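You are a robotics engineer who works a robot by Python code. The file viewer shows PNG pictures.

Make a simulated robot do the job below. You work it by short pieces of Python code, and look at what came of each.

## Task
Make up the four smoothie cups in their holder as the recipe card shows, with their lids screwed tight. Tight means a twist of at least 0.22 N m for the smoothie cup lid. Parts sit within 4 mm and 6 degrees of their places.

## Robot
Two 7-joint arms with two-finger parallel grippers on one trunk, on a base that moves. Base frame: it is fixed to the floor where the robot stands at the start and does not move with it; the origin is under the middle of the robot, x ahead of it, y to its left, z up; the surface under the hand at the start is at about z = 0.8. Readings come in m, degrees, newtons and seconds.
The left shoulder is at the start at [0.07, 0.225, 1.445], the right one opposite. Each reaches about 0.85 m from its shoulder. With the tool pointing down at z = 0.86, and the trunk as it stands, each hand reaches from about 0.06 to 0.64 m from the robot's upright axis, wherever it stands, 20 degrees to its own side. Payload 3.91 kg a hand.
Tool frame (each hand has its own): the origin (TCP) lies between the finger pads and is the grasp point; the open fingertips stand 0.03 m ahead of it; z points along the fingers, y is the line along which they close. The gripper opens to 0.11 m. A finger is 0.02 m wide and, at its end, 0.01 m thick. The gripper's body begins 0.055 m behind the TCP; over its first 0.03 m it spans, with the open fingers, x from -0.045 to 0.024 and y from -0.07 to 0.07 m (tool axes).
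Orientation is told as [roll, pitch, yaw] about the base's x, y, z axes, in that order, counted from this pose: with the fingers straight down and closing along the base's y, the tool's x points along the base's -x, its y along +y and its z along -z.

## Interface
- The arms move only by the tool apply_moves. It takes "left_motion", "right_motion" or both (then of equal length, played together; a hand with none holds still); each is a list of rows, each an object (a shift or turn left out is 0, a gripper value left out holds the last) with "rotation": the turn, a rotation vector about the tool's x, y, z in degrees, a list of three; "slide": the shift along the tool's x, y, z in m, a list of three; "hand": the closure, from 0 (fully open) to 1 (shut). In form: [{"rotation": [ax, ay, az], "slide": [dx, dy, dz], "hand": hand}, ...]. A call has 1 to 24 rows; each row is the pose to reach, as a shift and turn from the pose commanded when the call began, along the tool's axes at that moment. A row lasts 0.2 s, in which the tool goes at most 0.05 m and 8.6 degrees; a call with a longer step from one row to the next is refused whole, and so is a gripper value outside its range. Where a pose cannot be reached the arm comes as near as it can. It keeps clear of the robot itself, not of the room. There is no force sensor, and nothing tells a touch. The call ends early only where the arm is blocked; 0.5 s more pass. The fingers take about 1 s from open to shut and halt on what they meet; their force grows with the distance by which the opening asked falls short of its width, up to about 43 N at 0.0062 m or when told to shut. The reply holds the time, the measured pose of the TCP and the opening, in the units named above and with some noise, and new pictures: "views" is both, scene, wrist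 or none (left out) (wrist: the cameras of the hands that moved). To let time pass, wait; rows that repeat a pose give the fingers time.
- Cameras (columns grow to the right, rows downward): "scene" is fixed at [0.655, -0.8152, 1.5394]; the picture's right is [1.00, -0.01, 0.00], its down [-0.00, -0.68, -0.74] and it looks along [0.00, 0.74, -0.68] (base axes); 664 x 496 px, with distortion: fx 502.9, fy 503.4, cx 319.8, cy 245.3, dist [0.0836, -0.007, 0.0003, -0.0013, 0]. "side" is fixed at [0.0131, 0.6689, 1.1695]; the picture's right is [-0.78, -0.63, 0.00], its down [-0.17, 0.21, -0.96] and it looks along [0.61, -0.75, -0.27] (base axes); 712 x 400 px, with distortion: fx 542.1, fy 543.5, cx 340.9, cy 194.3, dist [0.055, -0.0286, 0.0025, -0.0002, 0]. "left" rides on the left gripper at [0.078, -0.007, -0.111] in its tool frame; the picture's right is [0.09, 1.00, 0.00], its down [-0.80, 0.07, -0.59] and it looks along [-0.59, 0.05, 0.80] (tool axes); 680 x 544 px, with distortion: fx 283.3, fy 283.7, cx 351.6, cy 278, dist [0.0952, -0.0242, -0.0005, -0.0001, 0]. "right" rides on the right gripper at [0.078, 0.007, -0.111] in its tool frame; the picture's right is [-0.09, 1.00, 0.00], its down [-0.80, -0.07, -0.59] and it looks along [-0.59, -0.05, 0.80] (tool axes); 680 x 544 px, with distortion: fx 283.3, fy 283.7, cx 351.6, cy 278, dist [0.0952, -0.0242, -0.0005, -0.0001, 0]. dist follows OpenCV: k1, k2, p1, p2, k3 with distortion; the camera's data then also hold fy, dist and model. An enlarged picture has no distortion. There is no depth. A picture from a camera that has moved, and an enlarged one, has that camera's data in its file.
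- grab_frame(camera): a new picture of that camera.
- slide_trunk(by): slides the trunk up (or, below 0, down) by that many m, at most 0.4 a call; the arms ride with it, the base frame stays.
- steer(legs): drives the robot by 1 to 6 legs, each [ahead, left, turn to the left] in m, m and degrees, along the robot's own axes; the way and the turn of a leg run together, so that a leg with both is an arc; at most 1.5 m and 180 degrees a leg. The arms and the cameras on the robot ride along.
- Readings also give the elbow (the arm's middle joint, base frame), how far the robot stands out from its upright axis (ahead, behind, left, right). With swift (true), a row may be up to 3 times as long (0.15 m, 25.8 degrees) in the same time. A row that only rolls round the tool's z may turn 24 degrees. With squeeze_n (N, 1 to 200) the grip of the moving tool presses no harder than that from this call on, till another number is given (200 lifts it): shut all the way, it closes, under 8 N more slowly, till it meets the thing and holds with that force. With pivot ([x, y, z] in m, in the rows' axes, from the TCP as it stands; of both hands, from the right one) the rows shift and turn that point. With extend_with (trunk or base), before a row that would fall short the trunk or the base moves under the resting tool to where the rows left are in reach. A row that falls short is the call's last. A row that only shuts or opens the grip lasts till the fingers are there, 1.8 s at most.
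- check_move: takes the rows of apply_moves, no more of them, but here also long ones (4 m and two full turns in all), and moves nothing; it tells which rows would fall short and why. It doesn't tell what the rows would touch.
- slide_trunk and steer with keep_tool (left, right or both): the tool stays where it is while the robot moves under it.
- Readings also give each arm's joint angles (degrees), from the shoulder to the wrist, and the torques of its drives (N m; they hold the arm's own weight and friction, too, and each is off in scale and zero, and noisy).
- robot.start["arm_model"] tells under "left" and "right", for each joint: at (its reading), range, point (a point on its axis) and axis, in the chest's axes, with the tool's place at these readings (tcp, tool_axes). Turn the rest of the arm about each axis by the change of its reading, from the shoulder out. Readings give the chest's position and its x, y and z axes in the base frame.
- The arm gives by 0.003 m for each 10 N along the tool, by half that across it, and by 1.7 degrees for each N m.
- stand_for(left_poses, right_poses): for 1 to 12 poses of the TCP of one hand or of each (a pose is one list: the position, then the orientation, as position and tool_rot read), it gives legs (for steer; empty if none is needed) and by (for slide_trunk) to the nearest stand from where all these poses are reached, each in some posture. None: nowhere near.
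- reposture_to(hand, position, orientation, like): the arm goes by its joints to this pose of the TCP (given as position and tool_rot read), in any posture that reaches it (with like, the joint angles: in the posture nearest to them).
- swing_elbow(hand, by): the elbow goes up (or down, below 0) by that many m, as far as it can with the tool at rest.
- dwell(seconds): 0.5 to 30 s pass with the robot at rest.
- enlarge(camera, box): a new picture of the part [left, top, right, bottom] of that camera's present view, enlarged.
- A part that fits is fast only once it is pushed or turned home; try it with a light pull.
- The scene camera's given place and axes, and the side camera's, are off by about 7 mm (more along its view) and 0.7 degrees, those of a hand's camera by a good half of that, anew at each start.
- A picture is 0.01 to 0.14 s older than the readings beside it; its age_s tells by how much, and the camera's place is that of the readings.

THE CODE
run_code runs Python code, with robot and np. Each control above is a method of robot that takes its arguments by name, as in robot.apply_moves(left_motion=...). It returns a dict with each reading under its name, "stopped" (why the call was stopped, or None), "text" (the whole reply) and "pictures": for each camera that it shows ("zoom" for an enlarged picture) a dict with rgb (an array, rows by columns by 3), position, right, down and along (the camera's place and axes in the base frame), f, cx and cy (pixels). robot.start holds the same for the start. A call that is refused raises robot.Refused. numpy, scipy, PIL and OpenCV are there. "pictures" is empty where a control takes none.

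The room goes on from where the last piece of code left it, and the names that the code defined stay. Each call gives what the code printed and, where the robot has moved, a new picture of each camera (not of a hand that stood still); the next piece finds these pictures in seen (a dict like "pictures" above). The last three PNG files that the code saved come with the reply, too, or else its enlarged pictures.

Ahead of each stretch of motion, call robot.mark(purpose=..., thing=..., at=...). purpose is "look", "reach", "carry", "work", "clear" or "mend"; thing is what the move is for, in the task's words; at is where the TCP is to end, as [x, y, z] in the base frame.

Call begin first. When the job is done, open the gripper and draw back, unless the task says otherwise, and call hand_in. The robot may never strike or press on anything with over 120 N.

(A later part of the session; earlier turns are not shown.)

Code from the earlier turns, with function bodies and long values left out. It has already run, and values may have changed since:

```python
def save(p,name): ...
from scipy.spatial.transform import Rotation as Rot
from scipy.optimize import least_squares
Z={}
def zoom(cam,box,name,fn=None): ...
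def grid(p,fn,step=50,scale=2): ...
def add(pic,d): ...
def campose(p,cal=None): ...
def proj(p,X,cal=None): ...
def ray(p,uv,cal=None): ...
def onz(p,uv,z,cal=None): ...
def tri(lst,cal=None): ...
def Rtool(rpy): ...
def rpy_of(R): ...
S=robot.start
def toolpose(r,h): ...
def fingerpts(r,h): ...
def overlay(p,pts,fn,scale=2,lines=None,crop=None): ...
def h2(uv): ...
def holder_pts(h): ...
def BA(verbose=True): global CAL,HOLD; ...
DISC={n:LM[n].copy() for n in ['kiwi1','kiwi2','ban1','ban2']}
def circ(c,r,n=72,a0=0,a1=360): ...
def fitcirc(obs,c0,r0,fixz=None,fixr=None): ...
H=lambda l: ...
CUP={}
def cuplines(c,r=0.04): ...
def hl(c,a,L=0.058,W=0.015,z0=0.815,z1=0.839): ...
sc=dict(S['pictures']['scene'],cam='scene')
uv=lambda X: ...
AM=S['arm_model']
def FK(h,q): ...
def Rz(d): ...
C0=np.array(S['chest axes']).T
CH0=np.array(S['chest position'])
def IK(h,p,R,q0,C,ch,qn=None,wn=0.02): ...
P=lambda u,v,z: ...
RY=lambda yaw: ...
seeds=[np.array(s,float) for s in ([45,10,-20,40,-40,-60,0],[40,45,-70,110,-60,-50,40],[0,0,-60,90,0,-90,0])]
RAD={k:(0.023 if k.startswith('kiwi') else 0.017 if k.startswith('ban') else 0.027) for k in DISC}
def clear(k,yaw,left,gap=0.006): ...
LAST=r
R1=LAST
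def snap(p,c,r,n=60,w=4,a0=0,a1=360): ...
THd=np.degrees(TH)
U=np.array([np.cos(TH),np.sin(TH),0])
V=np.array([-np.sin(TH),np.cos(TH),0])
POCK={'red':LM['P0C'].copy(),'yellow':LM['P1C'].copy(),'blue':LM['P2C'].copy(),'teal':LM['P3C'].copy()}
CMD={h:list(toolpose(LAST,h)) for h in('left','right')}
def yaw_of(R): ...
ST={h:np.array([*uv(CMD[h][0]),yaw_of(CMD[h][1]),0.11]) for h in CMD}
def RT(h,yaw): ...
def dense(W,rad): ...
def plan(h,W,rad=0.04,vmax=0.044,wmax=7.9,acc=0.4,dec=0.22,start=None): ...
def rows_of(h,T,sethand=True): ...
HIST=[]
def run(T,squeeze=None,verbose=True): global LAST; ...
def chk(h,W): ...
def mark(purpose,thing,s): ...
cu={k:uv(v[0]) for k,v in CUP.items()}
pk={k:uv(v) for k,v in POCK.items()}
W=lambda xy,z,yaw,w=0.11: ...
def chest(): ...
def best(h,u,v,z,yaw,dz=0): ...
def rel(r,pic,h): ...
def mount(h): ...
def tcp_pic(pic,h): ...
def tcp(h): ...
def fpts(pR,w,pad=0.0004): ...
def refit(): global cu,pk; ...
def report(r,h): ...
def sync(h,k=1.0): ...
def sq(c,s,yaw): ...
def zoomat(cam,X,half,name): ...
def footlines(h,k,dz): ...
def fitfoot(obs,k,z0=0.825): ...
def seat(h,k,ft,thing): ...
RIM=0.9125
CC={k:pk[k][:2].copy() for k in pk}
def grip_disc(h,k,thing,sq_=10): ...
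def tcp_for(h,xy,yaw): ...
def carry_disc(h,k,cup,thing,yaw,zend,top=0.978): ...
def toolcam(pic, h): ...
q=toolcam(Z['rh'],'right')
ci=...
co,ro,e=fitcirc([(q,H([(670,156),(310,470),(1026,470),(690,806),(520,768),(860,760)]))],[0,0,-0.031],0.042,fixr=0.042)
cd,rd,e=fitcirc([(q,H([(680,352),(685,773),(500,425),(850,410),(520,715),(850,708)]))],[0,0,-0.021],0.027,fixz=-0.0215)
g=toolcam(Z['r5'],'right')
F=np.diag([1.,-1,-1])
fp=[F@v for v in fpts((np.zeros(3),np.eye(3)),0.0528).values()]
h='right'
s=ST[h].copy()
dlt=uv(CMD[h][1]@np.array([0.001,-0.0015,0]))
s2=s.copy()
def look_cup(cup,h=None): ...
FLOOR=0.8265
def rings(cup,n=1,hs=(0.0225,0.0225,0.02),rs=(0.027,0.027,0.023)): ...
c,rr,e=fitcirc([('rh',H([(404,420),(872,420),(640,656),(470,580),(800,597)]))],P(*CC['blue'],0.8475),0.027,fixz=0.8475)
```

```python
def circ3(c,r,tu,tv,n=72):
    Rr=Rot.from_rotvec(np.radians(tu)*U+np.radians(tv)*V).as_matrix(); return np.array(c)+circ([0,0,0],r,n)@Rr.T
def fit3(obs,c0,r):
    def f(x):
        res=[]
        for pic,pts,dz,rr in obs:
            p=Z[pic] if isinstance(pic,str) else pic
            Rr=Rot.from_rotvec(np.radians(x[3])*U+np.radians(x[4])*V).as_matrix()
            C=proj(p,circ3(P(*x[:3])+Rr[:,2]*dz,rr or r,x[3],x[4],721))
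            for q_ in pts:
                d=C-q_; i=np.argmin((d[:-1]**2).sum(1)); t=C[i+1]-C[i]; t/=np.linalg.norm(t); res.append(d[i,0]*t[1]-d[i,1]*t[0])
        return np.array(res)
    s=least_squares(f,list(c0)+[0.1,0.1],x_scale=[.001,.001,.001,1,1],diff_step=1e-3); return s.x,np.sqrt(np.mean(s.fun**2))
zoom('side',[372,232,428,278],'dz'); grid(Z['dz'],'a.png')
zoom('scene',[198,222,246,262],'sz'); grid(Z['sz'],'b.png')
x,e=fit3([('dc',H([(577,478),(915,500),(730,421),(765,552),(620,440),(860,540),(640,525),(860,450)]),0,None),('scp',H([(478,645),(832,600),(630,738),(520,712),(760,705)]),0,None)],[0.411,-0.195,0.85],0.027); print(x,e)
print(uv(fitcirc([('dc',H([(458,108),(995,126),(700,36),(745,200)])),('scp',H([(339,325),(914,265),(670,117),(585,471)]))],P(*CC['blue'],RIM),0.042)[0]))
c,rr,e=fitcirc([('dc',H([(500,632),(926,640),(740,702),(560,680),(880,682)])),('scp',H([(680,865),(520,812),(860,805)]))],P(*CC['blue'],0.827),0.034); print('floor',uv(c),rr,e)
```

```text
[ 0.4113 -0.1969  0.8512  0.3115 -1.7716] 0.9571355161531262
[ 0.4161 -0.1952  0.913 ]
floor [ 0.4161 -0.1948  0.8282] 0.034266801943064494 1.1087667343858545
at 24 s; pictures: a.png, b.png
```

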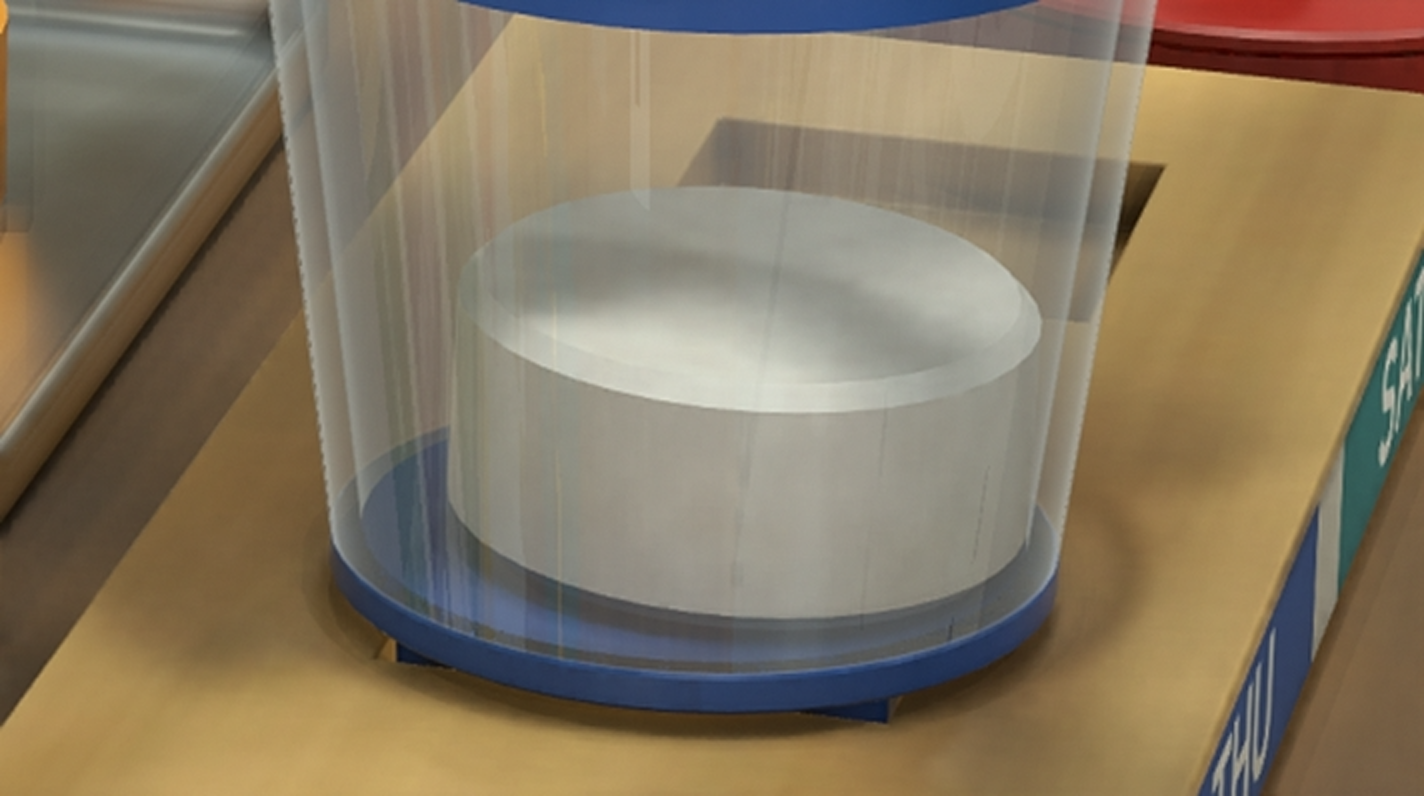

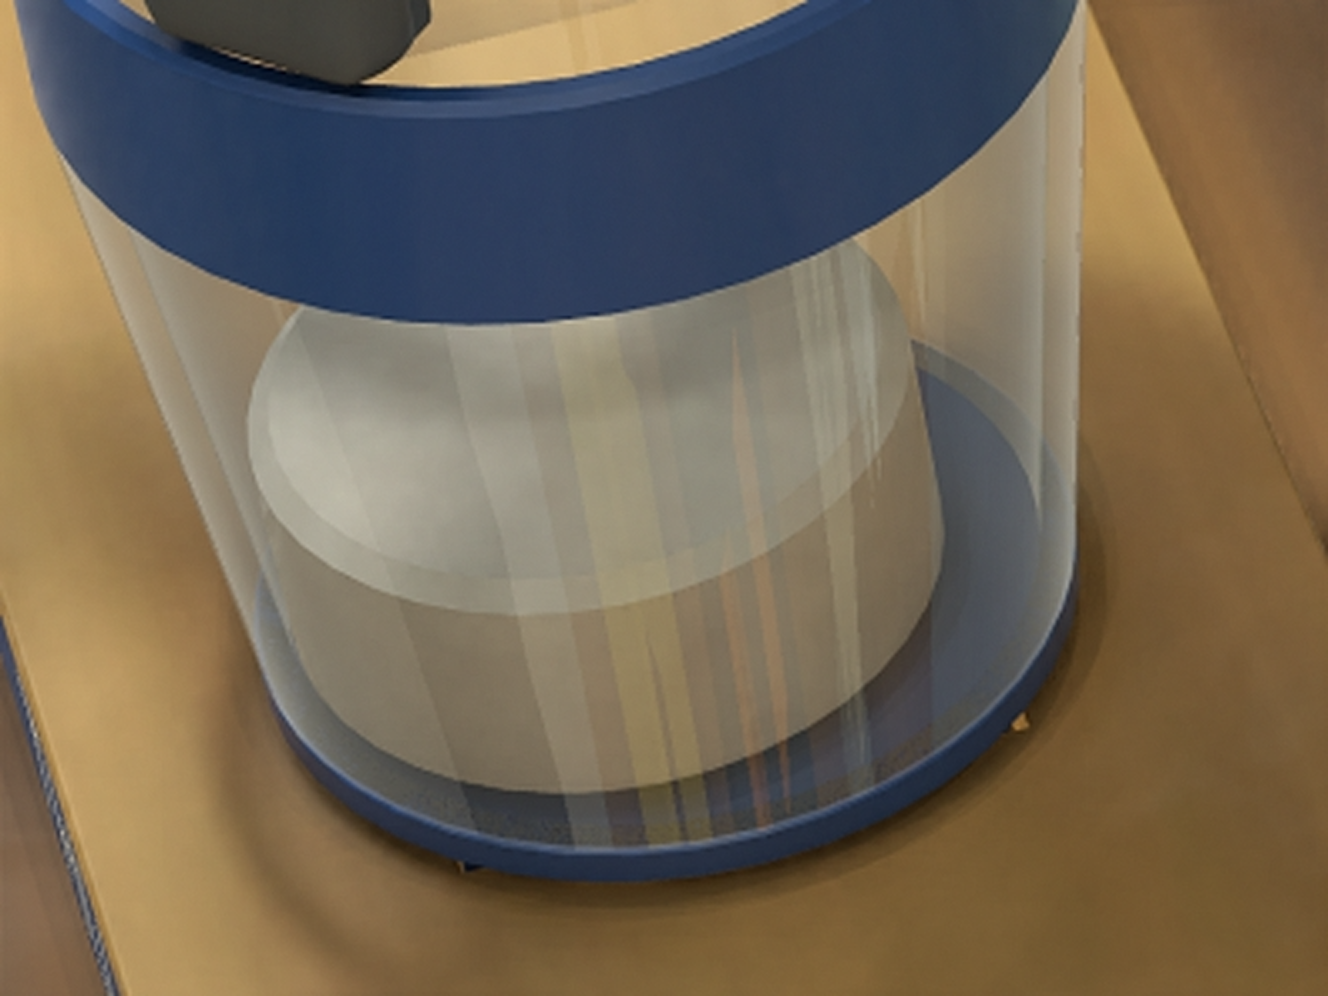

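```python
h='right'; CC['blue']=np.array([0.4161,-0.1950]); RIM=0.913; FLOOR=0.828
s=ST[h].copy(); off=np.array([-0.0048,-0.0019]); zb=-0.0017
a=s[:2]+0.6*off; zp=0.8525+0.03-0.0015-zb
mark('mend','yoghurt disc',W(a-1.15*off,zp,s[3]))
run({h:[W(s,s[2],s[3],0.018)]},verbose=False)
T=plan(h,[W(a,zp,s[3],0.018)],dec=0.15)
T=np.vstack([T,[W(a-off*k,zp,s[3],0.018) for k in(0.3,0.75,1.15)]])
run({h:T})
def rings(cup,ks):
    L=[circ(P(*CC[cup],RIM),0.042),circ(P(*CC[cup],FLOOR),0.034)]; z=FLOOR
    for k in ks:
        z+=0.0245 if RAD[k]>0.025 else 0.0205; L.append(circ(P(*CC[cup],z-0.0018),RAD[k]))
    return L
def look_cup(cup,ks,h=None):
    overlay(zoomat('side',P(*CC[cup],0.868),70,'dc'),None,'b.png',lines=rings(cup,ks))
    overlay(zoomat('scene',P(*CC[cup],0.87),50,'scp'),None,'c.png',lines=rings(cup,ks))
    if h: overlay(zoomat(h,P(*CC[cup],0.87),130,'rh'),None,'a.png',lines=rings(cup,ks))
look_cup('blue',['yogB'])
```

```text
right t 29.2 uvz [ 0.4189 -0.1947  0.8826] err mm [ 0.2  0.4 -0.1] rot err [-0.1 -0.1 -0.1] read-cam [ 0.7 -0.8 -1.8] w 0.02 
   q [-20.1, 19.5, -45.8, 105.3, 8.3, -76.5, 85.6] tau [-0.3, -1.27, 0.26, 7.76, -0.15, -0.07, -0.09] trunk 0.0
at 29 s; pictures: scene, right, side, b.png, c.png
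```

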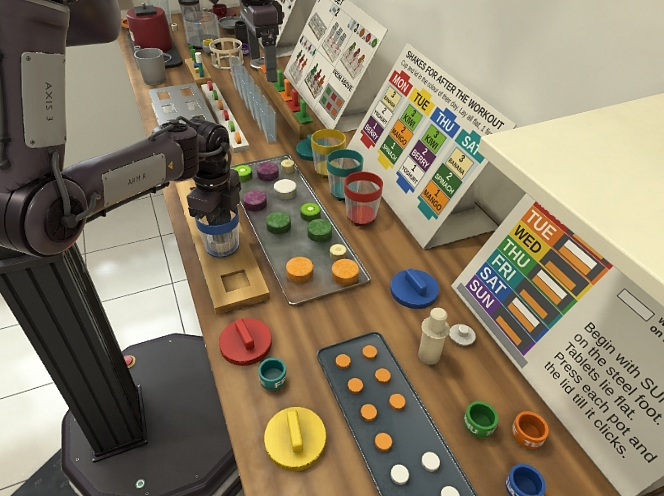

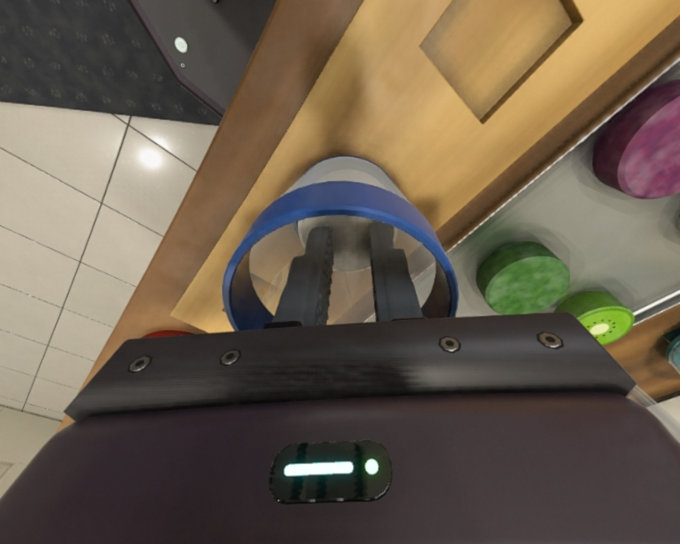

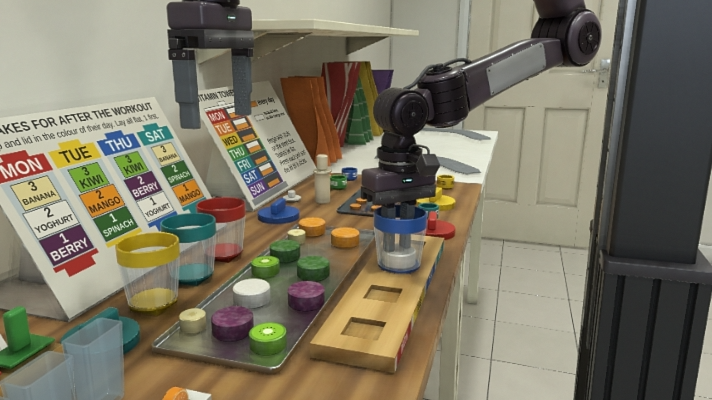

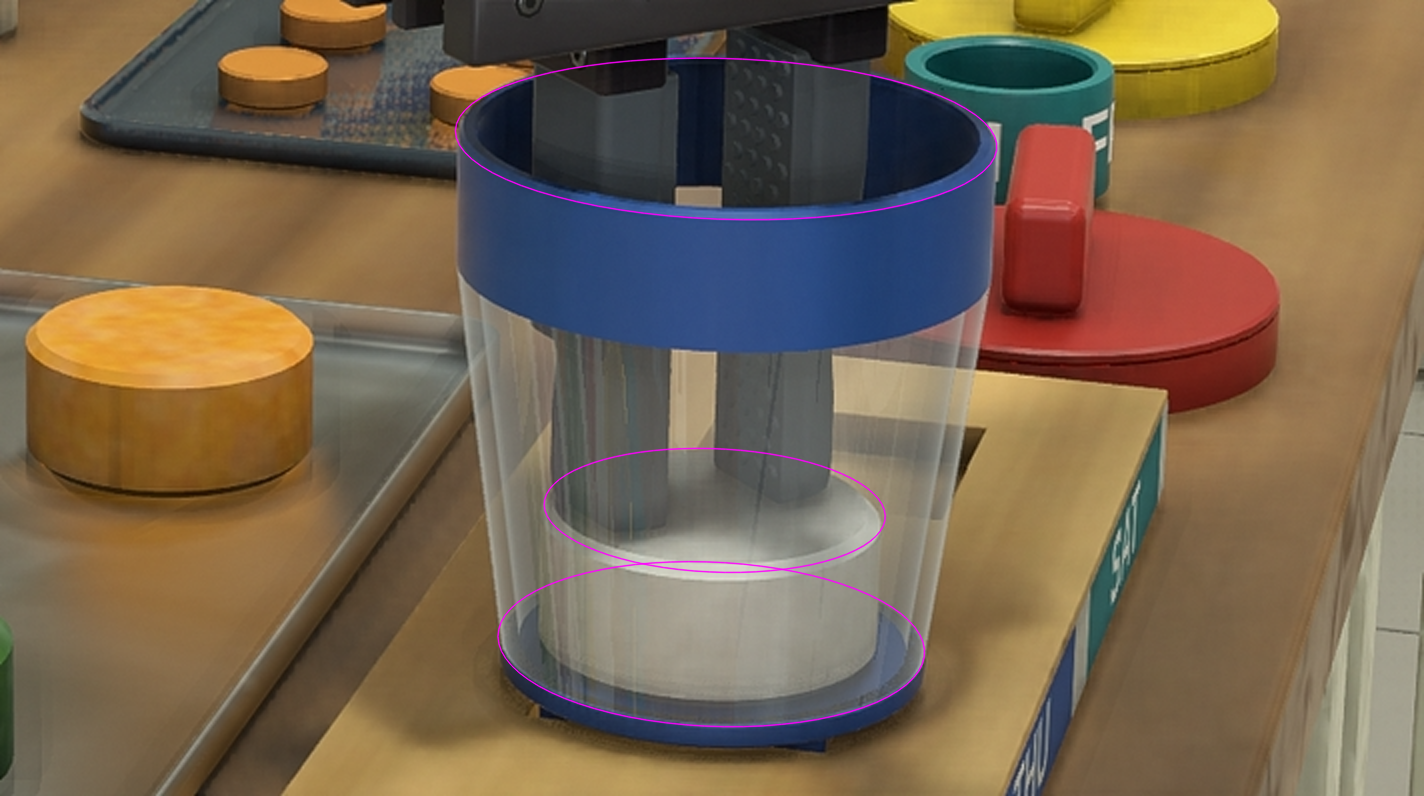

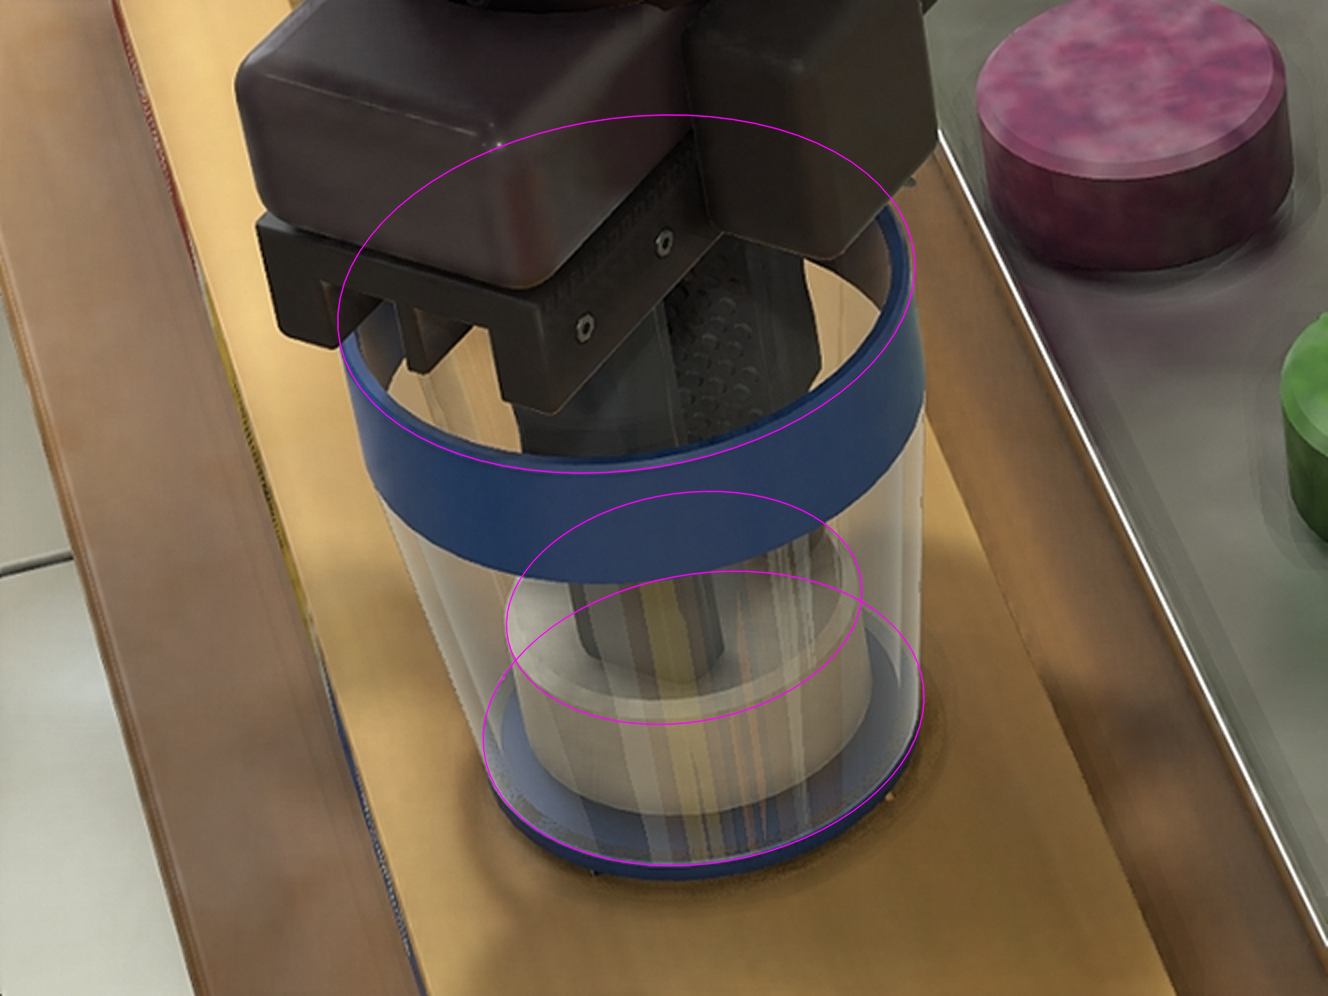

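```python
h='right'; s=ST[h].copy()
T=plan(h,[W(s,0.99,s[3],0.018),W([0.29,-0.56],0.99,-75,0.068)],rad=0.035)
T[:,4]=np.where(T[:,2]<0.96,0.018,0.068)
print(len(T)); r=robot.check_move(right_motion=rows_of(h,T)); print(r['text']); assert 'every row' in r['text']
mark('clear','yoghurt disc',T[-1]); run({h:T})
h='left'; p,R=tcp(h); print(uv(p),rpy_of(R),ST[h],rpy_of(CMD[h][1]))
chk(h,[W(cu['yellow'],0.965,-90),W(cu['yellow'],0.906,-90),W(cu['yellow'],0.965,-90),W(pk['yellow'],0.965,-90),W(pk['yellow'],0.919,-90),W(pk['yellow'],0.97,-90),
 W(cu['red'],0.965,-90),W(cu['red'],0.906,-90),W(cu['red'],0.965,-90),W(pk['red'],0.965,-90),W(pk['red'],0.919,-90),W(pk['red'],0.97,-90),
 W(cu['teal'],0.965,-90),W(cu['teal'],0.906,-90),W(cu['teal'],0.965,-90),W([0.53,-0.29],0.965,-90),W(pk['teal'],0.965,-90),W(pk['teal'],0.919,-90),W(pk['teal'],0.97,-90)])
```

```text
15
every row is in reach
right t 34.7 uvz [ 0.2877 -0.5593  0.9898] err mm [-2.3  0.7 -0.2] rot err [-0.3  0.3 -0. ] read-cam [ 1.6  0.3 -2.1] w 0.0677 
   q [-61.7, 13.8, 47.3, 122.0, -74.8, -41.0, 125.4] tau [-5.87, 3.07, 4.72, 4.46, -0.02, -0.15, -0.12] trunk 0.0 
[0.5947 0.0325 1.1116] [-0.2155 -0.262  20.639 ] [ 0.5956  0.031   1.1087 -0.3864  0.11  ] [-0.1 -0.1 20.6]
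left hand would fall short: row 8, 17, 18, 19 (row 8: the arm would meet the robot's body; short by 0.032 m and 0.0 degrees; another posture of the arm reaches the last pose; with extend_with the robot looks for a place from which the rows are in reach)
at 35 s; pictures: scene, right, side
```

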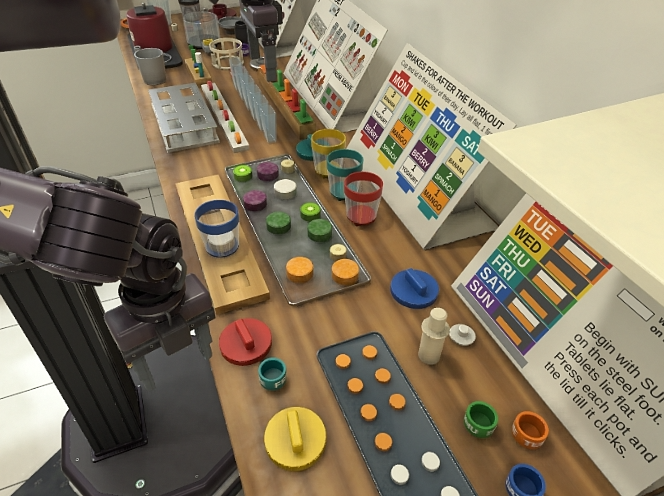

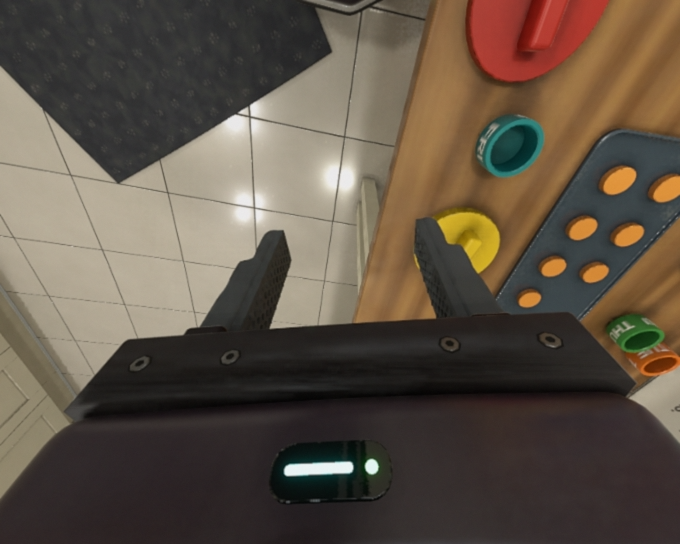

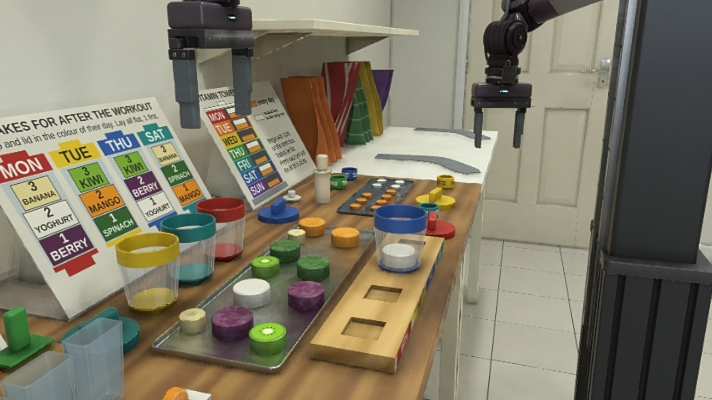

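```python
def c1(h,Wp,label):
    r=robot.check_move(**{h+'_motion':rows_of(h,np.array(Wp,float))}); print(label,':',r['text'][:330])
for yaw in(-90,90,-45,45):
    c1('left',[W(cu['red'],0.965,yaw),W(cu['red'],0.906,yaw)],'L red %d'%yaw)
for yaw in(-90,0,90):
    c1('left',[W([0.55,-0.2],0.98,yaw),W(pk['teal'],0.965,yaw),W(pk['teal'],0.919,yaw)],'L SAT %d'%yaw)
for yaw in(-90,):
    c1('right',[W([0.55,-0.35],0.98,yaw),W(cu['teal'],0.965,yaw),W(cu['teal'],0.906,yaw)],'R teal %d'%yaw)
    c1('right',[W([0.55,-0.35],0.98,yaw),W(cu['red'],0.965,yaw),W(cu['red'],0.906,yaw)],'R red %d'%yaw)
    c1('right',[W([0.55,-0.35],0.98,yaw),W(pk['yellow'],0.965,yaw),W(pk['yellow'],0.92,yaw)],'R TUE %d'%yaw)
print(robot.stand_for(left_poses=[[*P(*cu['red'][:2],0.906),0,0,THd-90]])['text'])
print(robot.stand_for(left_poses=[[*P(*pk['teal'][:2],0.92),0,0,THd-90]])['text'])
print(robot.stand_for(right_poses=[[*P(*pk['red'][:2],0.92),0,0,THd-90]])['text'])
print(robot.stand_for(right_poses=[[*P(*cu['teal'][:2],0.906),0,0,THd-90]])['text'])
```

```text
L red -90 : left hand would fall short: row 2 (row 2: the arm would meet the robot's body; short by 0.032 m and 0.0 degrees; another posture of the arm reaches the last pose; with extend_with the robot looks for a place from which the rows are in reach)
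L red 90 : left hand would fall short: row 1, 2 (row 1: joint 5, 7 at its end (1 is at the shoulder); short by 0.231 m and 70.0 degrees; another posture of the arm reaches the last pose; with extend_with the robot looks for a place from which the rows are in reach)
L red -45 : left hand would fall short: row 2 (row 2: the arm would meet the robot's body; short by 0.034 m and 0.0 degrees; another posture of the arm reaches the last pose; with extend_with the robot looks for a place from which the rows are in reach)
L red 45 : left hand would fall short: row 2 (row 2: the arm would meet the robot's body; short by 0.036 m and 0.0 degrees; another posture of the arm reaches the last pose; with extend_with the robot looks for a place from which the rows are in reach)
L SAT -90 : left hand would fall short: row 2, 3 (row 2: the arm would meet the robot's body; short by 0.027 m and 0.0 degrees; another posture of the arm reaches the last pose; with extend_with the robot looks for a place from which the rows are in reach)
L SAT 0 : left hand would fall short: row 2, 3 (row 2: joint 5, 7 at its end (1 is at the shoulder); short by 0.073 m and 0.0 degrees; another posture of the arm reaches the last pose; with extend_with the robot looks for a place from which the rows are in reach)
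L SAT 90 : left hand would fall short: row 1, 2, 3 (row 1: joint 5, 7 at its end (1 is at the shoulder); short by 0.225 m and 76.0 degrees; another posture of the arm reaches the last pose; with extend_with the robot looks for a place from which the rows are in reach)
R teal -90 : right hand would fall short: row 1, 2, 3 (row 1: joint 5, 7 at its end (1 is at the shoulder); short by 0.199 m and 9.0 degrees; the last pose is in reach with the trunk moved by -0.05 m; with extend_with the robot looks for a place from which the rows are in reach)
R red -90 : right hand would fall short: row 1, 2, 3 (row 1: joint 5, 7 at its end (1 is at the shoulder); short by 0.199 m and 9.0 degrees; another posture of the arm reaches the last pose; with extend_with the robot looks for a place from which the rows are in reach)
R TUE -90 : right hand would fall short: row 1, 2 (row 1: joint 5, 7 at its end (1 is at the shoulder); short by 0.199 m and 9.0 degrees; another posture of the arm reaches the last pose; with extend_with the robot looks for a place from which the rows are in reach)
legs: [[0.075, -0.075, 0.0]]
by: -0.1
legs: []
by: 0.0
legs: []
by: -0.1
legs: [[0.075, 0.075, 0.0]]
by: -0.1
at 35 s; pictures: scene, side
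```

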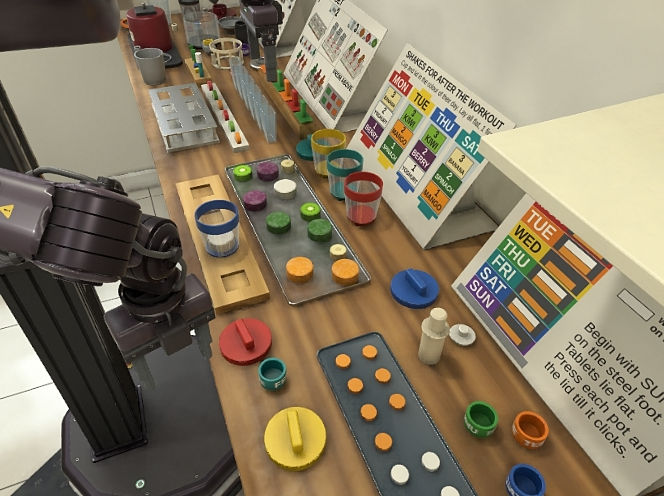

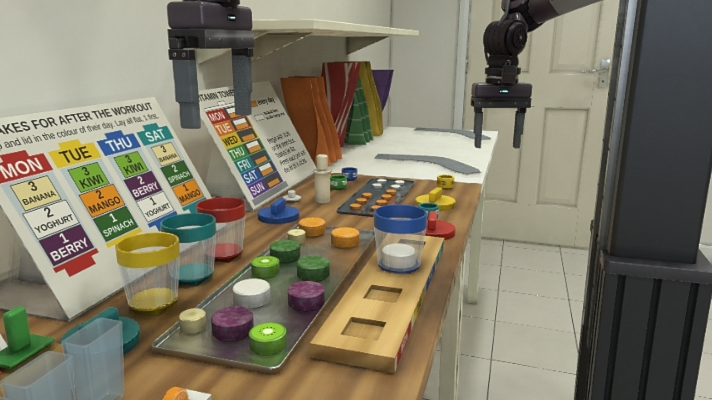

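```python
def frame(r=None,du=0,dv=0,dz=0):
    r=r or LAST; C=np.array(r['chest axes']).T; ch=np.array(r['chest position'])
    return C@C0, ch+C@(CH0-np.array([0.0,0.0,1.4465]))+P(du,dv,dz)
for r_ in [S,R1]+HIST[::3]:
    C,ch=frame(r_); print([np.round(uv(C@FK(h,r_[h+'_joint angles'])[0]+ch-r_[h+'_position'])*1000,1) for h in('left','right')])
def IKj2(h,u,v,z,yaw,**kw):
    C,ch=frame(**kw); lo,hi=np.array(AM[h]['range']).T; lo=lo.copy();hi=hi.copy(); lo[6]=-400;hi[6]=400; pl=C.T@(P(u,v,z)-ch); Rl=C.T@RY(yaw); out=[]
    for s0 in seeds:
        def f(q):
            a,B,_,_=FK(h,q); return np.concatenate([(a-pl)*1000,Rot.from_matrix(B@Rl.T).as_rotvec()*200,[0.01*(q[1]-60)]])
        s=least_squares(f,s0,bounds=(lo+1,hi-1),max_nfev=80); out.append((np.round(s.x,0),round(np.linalg.norm(s.fun[:6]),1)))
    return max(out,key=lambda o:o[0][1]-10*o[1])
print('L red limit',IKj2('left',*cu['red'][:2],0.938,-90)); print('L SAT limit',IKj2('left',0.438,-0.282,0.967,-90))
for kw in [dict(),dict(dz=-0.05),dict(dz=-0.1),dict(du=0.04,dz=-0.05)]:
    print(kw)
    print('  L red',IKj2('left',*cu['red'][:2],0.906,-90,**kw),'\n  L SAT',IKj2('left',*pk['teal'][:2],0.92,-90,**kw),'\n  R teal',IKj2('right',*cu['teal'][:2],0.906,90,**kw),'\n  R MON',IKj2('right',*pk['red'][:2],0.92,90,**kw))
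```

```text
[array([ 0.3, -1. , -0.7]), array([ 0.2, -0.4, -0.1])]
[array([-1. ,  0.6, -1. ]), array([ 0.2,  0. , -2. ])]
[array([-0.9,  0. , -2.6]), array([ 2. , -1.3, -0.7])]
[array([-0.9,  0.9, -0.8]), array([-0.1,  2. , -1.7])]
[array([-1.,  2., -1.]), array([-0.7,  2.1, -2. ])]
[array([-0.4,  0.2, -0.4]), array([ 0.8,  0.1, -0.3])]
[array([-0.5, -0.5, -0.7]), array([-1.1, -1.8,  0.4])]
L red limit (array([ 44., -12., -36.,  32., -48., -68.,  -9.]), np.float64(0.0))
L SAT limit (array([  3.,  -4., -68.,  90.,   8., -95., -29.]), np.float64(0.0))
{}
  L red (array([ 42., -14., -35.,  28., -33., -66., -24.]), np.float64(0.0)) 
  L SAT (array([  4.,  -5., -67.,  80., -17., -87.,  -5.]), np.float64(0.0)) 
  R teal (array([ 42., -14., -35.,  28., -35., -65., -23.]), np.float64(0.0)) 
  R MON (array([  3.,  -4., -68.,  82.,  -7., -87., -15.]), np.float64(0.0))
{'dz': -0.05}
  L red (array([ 47., -12., -38.,  33., -57., -67.,   1.]), np.float64(0.0)) 
  L SAT (array([  3.,  -5., -71.,  89.,   7., -95., -25.]), np.float64(0.0)) 
  R teal (array([ 48., -11., -40.,  32., -60., -64.,   3.]), np.float64(0.0)) 
  R MON (array([  3.,  -4., -71.,  91.,   7., -95., -26.]), np.float64(0.0))
{'dz': -0.1}
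  L red (array([ 58., -10., -54.,  33., -78., -51.,  27.]), np.float64(0.0)) 
  L SAT (array([   7.,   -5.,  -75.,   95.,   18., -103.,  -32.]), np.float64(0.0)) 
  R teal (array([ 66.,  -9., -78.,  35., -77., -26.,  38.]), np.float64(0.0)) 
  R MON (array([   6.,   -4.,  -75.,   97.,   19., -103.,  -33.]), np.float64(0.0))
{'du': 0.04, 'dz': -0.05}
  L red (array([ 57.,  -6., -75.,  41., -74., -36.,  38.]), np.float64(0.0)) 
  L SAT (array([  2.,  -3., -77.,  92.,   6., -95., -19.]), np.float64(0.0)) 
  R teal (array([ 58.,  -5., -78.,  43., -73., -32.,  39.]), np.float64(0.0)) 
  R MON (array([  2.,  -2., -77.,  93.,   6., -95., -20.]), np.float64(0.0))
at 35 s; pictures: none, as the robot has not moved
```

```python
tg={'red':(*cu['red'][:2],0.906),'SAT':(*pk['teal'][:2],0.915),'SATup':(*pk['teal'][:2],0.98),'manB':(*uv(DISC['manB'])[:2],0.848),'ban2':(*uv(DISC['ban2'])[:2],0.845),'tealLid':(0.735,0.112,0.846),'MONup':(*pk['red'][:2],0.98),'kiwi1':(*uv(DISC['kiwi1'])[:2],0.845)}
for kw in [dict(dv=-0.13),dict(dv=-0.15,du=0.025),dict(dv=-0.17,du=0.025)]:
    print(kw)
    for n,t in tg.items(): print('  ',n,*IKj2('left',*t,-60,**kw))
    C,ch=frame(**kw); p,R,pts,ax=FK('right',LAST['right_joint angles']); print('  R arm in scene',np.round(proj(sc,np.vstack([pts[3:],p])@C.T+ch)).tolist())
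print(proj(sc,np.array([POCK['teal'],POCK['red']])))
```

```text
{'dv': -0.13}
   red [ 55.   8. -75.  41. -66. -30.  52.] 0.0
   SAT [ -7.  15. -59. 102.  -3. -86.   4.] 0.0
   SATup [ -2.  17. -69. 112.  25. -97. -15.] 0.0
   manB [ 31.  -9. -53.  41. -40. -61.  28.] 0.0
   ban2 [ 37.  -0. -64.  45. -54. -50.  46.] 0.0
   tealLid [ 40.  25. -25.  22. -49. -43. -15.] 0.0
   MONup [  4.  80. -53. 129. -54. -38.  62.] 0.0
   kiwi1 [ 22.  59. -67.  88. -46. -28.  41.] 0.0
  R arm in scene [[-356.0, 221.0], [98.0, 348.0], [155.0, 343.0], [168.0, 380.0], [192.0, 450.0]]
{'dv': -0.15, 'du': 0.025}
   red [ 56.  15. -83.  54. -66. -25.  61.] 0.0
   SAT [ -9.  20. -61. 107.  -3. -85.   7.] 0.0
   SATup [ -7.  22. -67. 117.  14. -95.  -4.] 0.0
   manB [ 32.  -3. -63.  49. -52. -56.  46.] 0.0
   ban2 [ 37.   6. -71.  55. -58. -47.  56.] 0.0
   tealLid [ 49.  33. -75.  30. -55.  -8.  20.] 0.0
   MONup [-33.  85. -22. 131. -45. -37.  55.] 0.0
   kiwi1 [ 17.  64. -66.  91. -43. -26.  39.] 0.0
  R arm in scene [[-315.0, 230.0], [139.0, 359.0], [189.0, 352.0], [199.0, 388.0], [219.0, 459.0]]
{'dv': -0.17, 'du': 0.025}
   red [ 56.  19. -84.  56. -66. -24.  61.] 0.0
   SAT [-12.  23. -58. 109.  -5. -84.   7.] 0.0
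   SATup [ -5.  25. -72. 119.  30. -95. -17.] 0.0
   manB [ 35.   1. -68.  52. -56. -51.  53.] 0.0
   ban2 [ 39.  10. -76.  58. -59. -42.  60.] 0.0
   tealLid [ 53.  32. -88.  26. -53.   2.  24.] 0.0
   MONup [ 30.  91. -88. 131. -39. -33.  54.] 0.0
   kiwi1 [ 17.  65. -65.  89. -42. -24.  37.] 0.0
  R arm in scene [[-331.0, 251.0], [142.0, 382.0], [194.0, 371.0], [204.0, 407.0], [223.0, 477.0]]
[[235.3463 280.4845]
 [201.757  191.165 ]]
at 35 s; pictures: none, as the robot has not moved
```

```python
def resync():
    for h in('left','right'):
        p1,R1_=tcp(h); p2,R2_=toolpose(LAST,h); p=(p1+p2)/2; R=Rot.from_matrix([R1_,R2_]).mean().as_matrix()
        y=yaw_of(R); y+=360*round((ST[h][3]-y)/360); CMD[h]=[p,R]; ST[h][:4]=[*uv(p),y]
mark('reach','teal smoothie cup',W(cu['teal'],0.906,0))
r=robot.steer(legs=[[0.025,-0.16,0]]); LAST=r; print(r['text']); resync(); print(ST,uv(np.array([*r['robot x, y, heading'][:2],0])))
h='left'
c1(h,[W(cu['teal'],0.965,-90),W(cu['teal'],0.906,-90),W(cu['teal'],0.965,-90),W([0.54,-0.29],0.965,-90),W(pk['teal'],0.965,-90),W(pk['teal'],0.919,-90),W(pk['teal'],0.97,-90),
 W(cu['red'],0.965,-90),W(cu['red'],0.906,-90),W(cu['red'],0.965,-90),W(pk['red'],0.965,-90),W(pk['red'],0.919,-90),W(pk['red'],0.97,-90),
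 W(cu['yellow'],0.965,-90),W(cu['yellow'],0.906,-90),W(cu['yellow'],0.965,-90),W(pk['yellow'],0.965,-90),W(pk['yellow'],0.919,-90),W(pk['yellow'],0.97,-90),W(uv(DISC['manB']),0.93,-90),W(uv(DISC['manB']),0.848,-90)],'all')
```

```text
time_s: 36.8
left_position: [0.6242, 0.0997, 1.1109]
left_tool_rot: [-0.1, -0.3, 20.5]
left_grip_width: 0.1101
left_joint angles: [86.3, 47.7, -99.2, 117.4, -80.5, -8.7, 159.1]
left_joint torques: [13.46, 1.54, 7.39, 1.09, 0.07, -0.08, -0.04]
left_elbow: [0.4251, 0.2916, 1.4308]
right_position: [0.5503, -0.5637, 0.9876]
right_tool_rot: [0.1, -0.2, -54.2]
right_grip_width: 0.0677
right_joint angles: [-61.7, 13.7, 47.4, 122.0, -74.6, -40.7, 125.0]
right_joint torques: [-6.74, 2.44, 4.94, 5.37, -0.06, -0.13, -0.06]
right_elbow: [0.2496, -0.5692, 1.3005]
trunk travel left (down, up): [-0.941, -0.001]
robot x, y, heading: [0.3064, -0.2162, 20.7]
stands out: [0.471, 0.265, 0.515, 0.512]
chest position: [0.3201, -0.1961, 1.4472]
chest axes: [[0.9364, 0.3507, -0.0128], [-0.3509, 0.9364, -0.0092], [0.0087, 0.0131, 0.9999]]
{'left': array([ 0.6186, -0.1299,  1.1108, -0.4536,  0.11  ]), 'right': array([  0.3119,  -0.7219,   0.9877, -75.1916,   0.068 ])} [ 0.2086 -0.3116  0.    ]
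all : every row is in reach
at 37 s; pictures: scene, right, left, side
```

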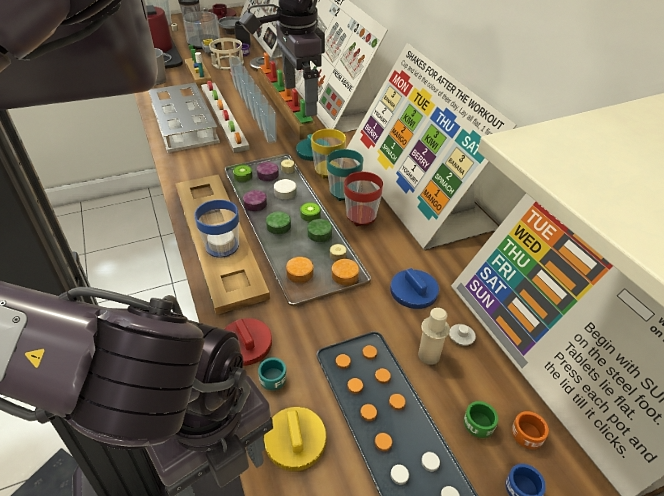

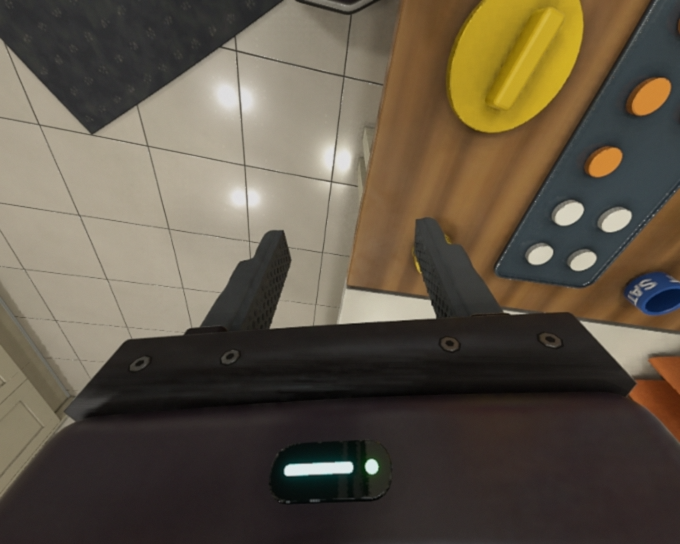

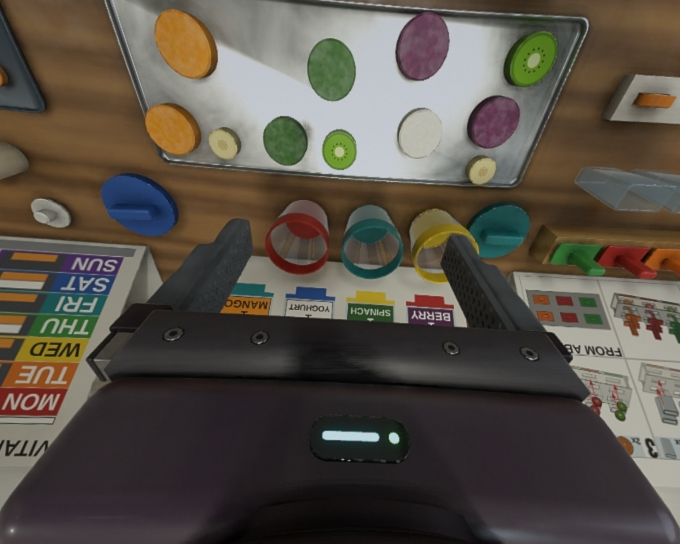

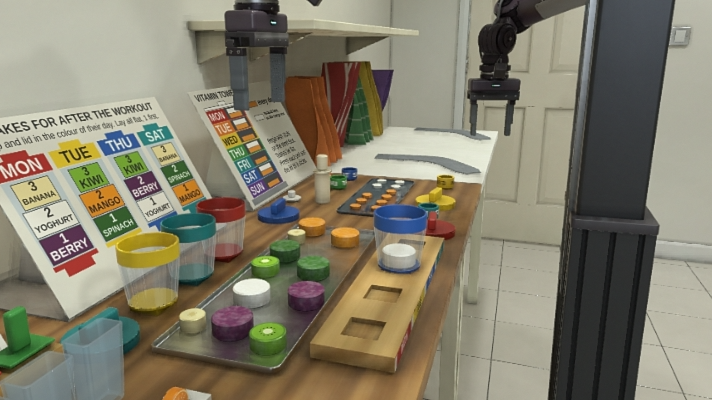

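```python
def tcpa(h):
    p1,Ra=tcp(h); p2,Rb=toolpose(LAST,h); return (p1+p2)/2,Rot.from_matrix([Ra,Rb]).mean().as_matrix()
def report(r,h):
    p,R=tcpa(h); e=uv(p)-ST[h][:3]; er=Rot.from_matrix(R@CMD[h][1].T).as_rotvec(degrees=True)
    print(h,'t',r['time_s'],'uvz',uv(p),'err mm',np.round(e*1000,1),'rot err',np.round(uv(er),1),'w',r[h+'_grip_width'],'q',r[h+'_joint angles'],'tau',r[h+'_joint torques'],'STOPPED '+str(r['stopped']) if r['stopped'] else '')
def go(h,T,purpose,thing,**kw):
    r=robot.check_move(**{h+'_motion':rows_of(h,T if len(T)<=24 else T[np.round(np.linspace(0,len(T)-1,24)).astype(int)])})
    if 'every row' not in r['text']: print(r['text']); raise RuntimeError('check failed')
    mark(purpose,thing,T[-1]); return run({h:T},**kw)
h='left'
T=plan(h,[W(cu['red'],0.965,-90),W(cu['red'],0.906,-90)],rad=0.03); print(len(T))
go(h,T,'reach','red smoothie cup')
overlay(zoomat(h,CUP['red'][0],170,'l2'),list(fpts(tcp(h),0.11).values()),'a.png',lines=[circ(CUP['red'][0],0.042)])
overlay(zoomat('scene',CUP['red'][0],45,'s2b'),list(fpts(tcpa(h),0.11).values()),'b.png',lines=[circ(CUP['red'][0],0.042)])
```

```text
16
left t 41.0 uvz [ 0.733  -0.1919  0.906 ] err mm [-1.7  0.1 -0. ] rot err [-0.4  0.  -0. ] w 0.1101 q [73.9, 13.1, -121.5, 61.4, -51.6, 0.9, 53.7] tau [18.14, -0.1, 5.75, -0.53, 0.1, -0.17, 0.05]
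at 41 s; pictures: scene, left, side, a.png, b.png
```

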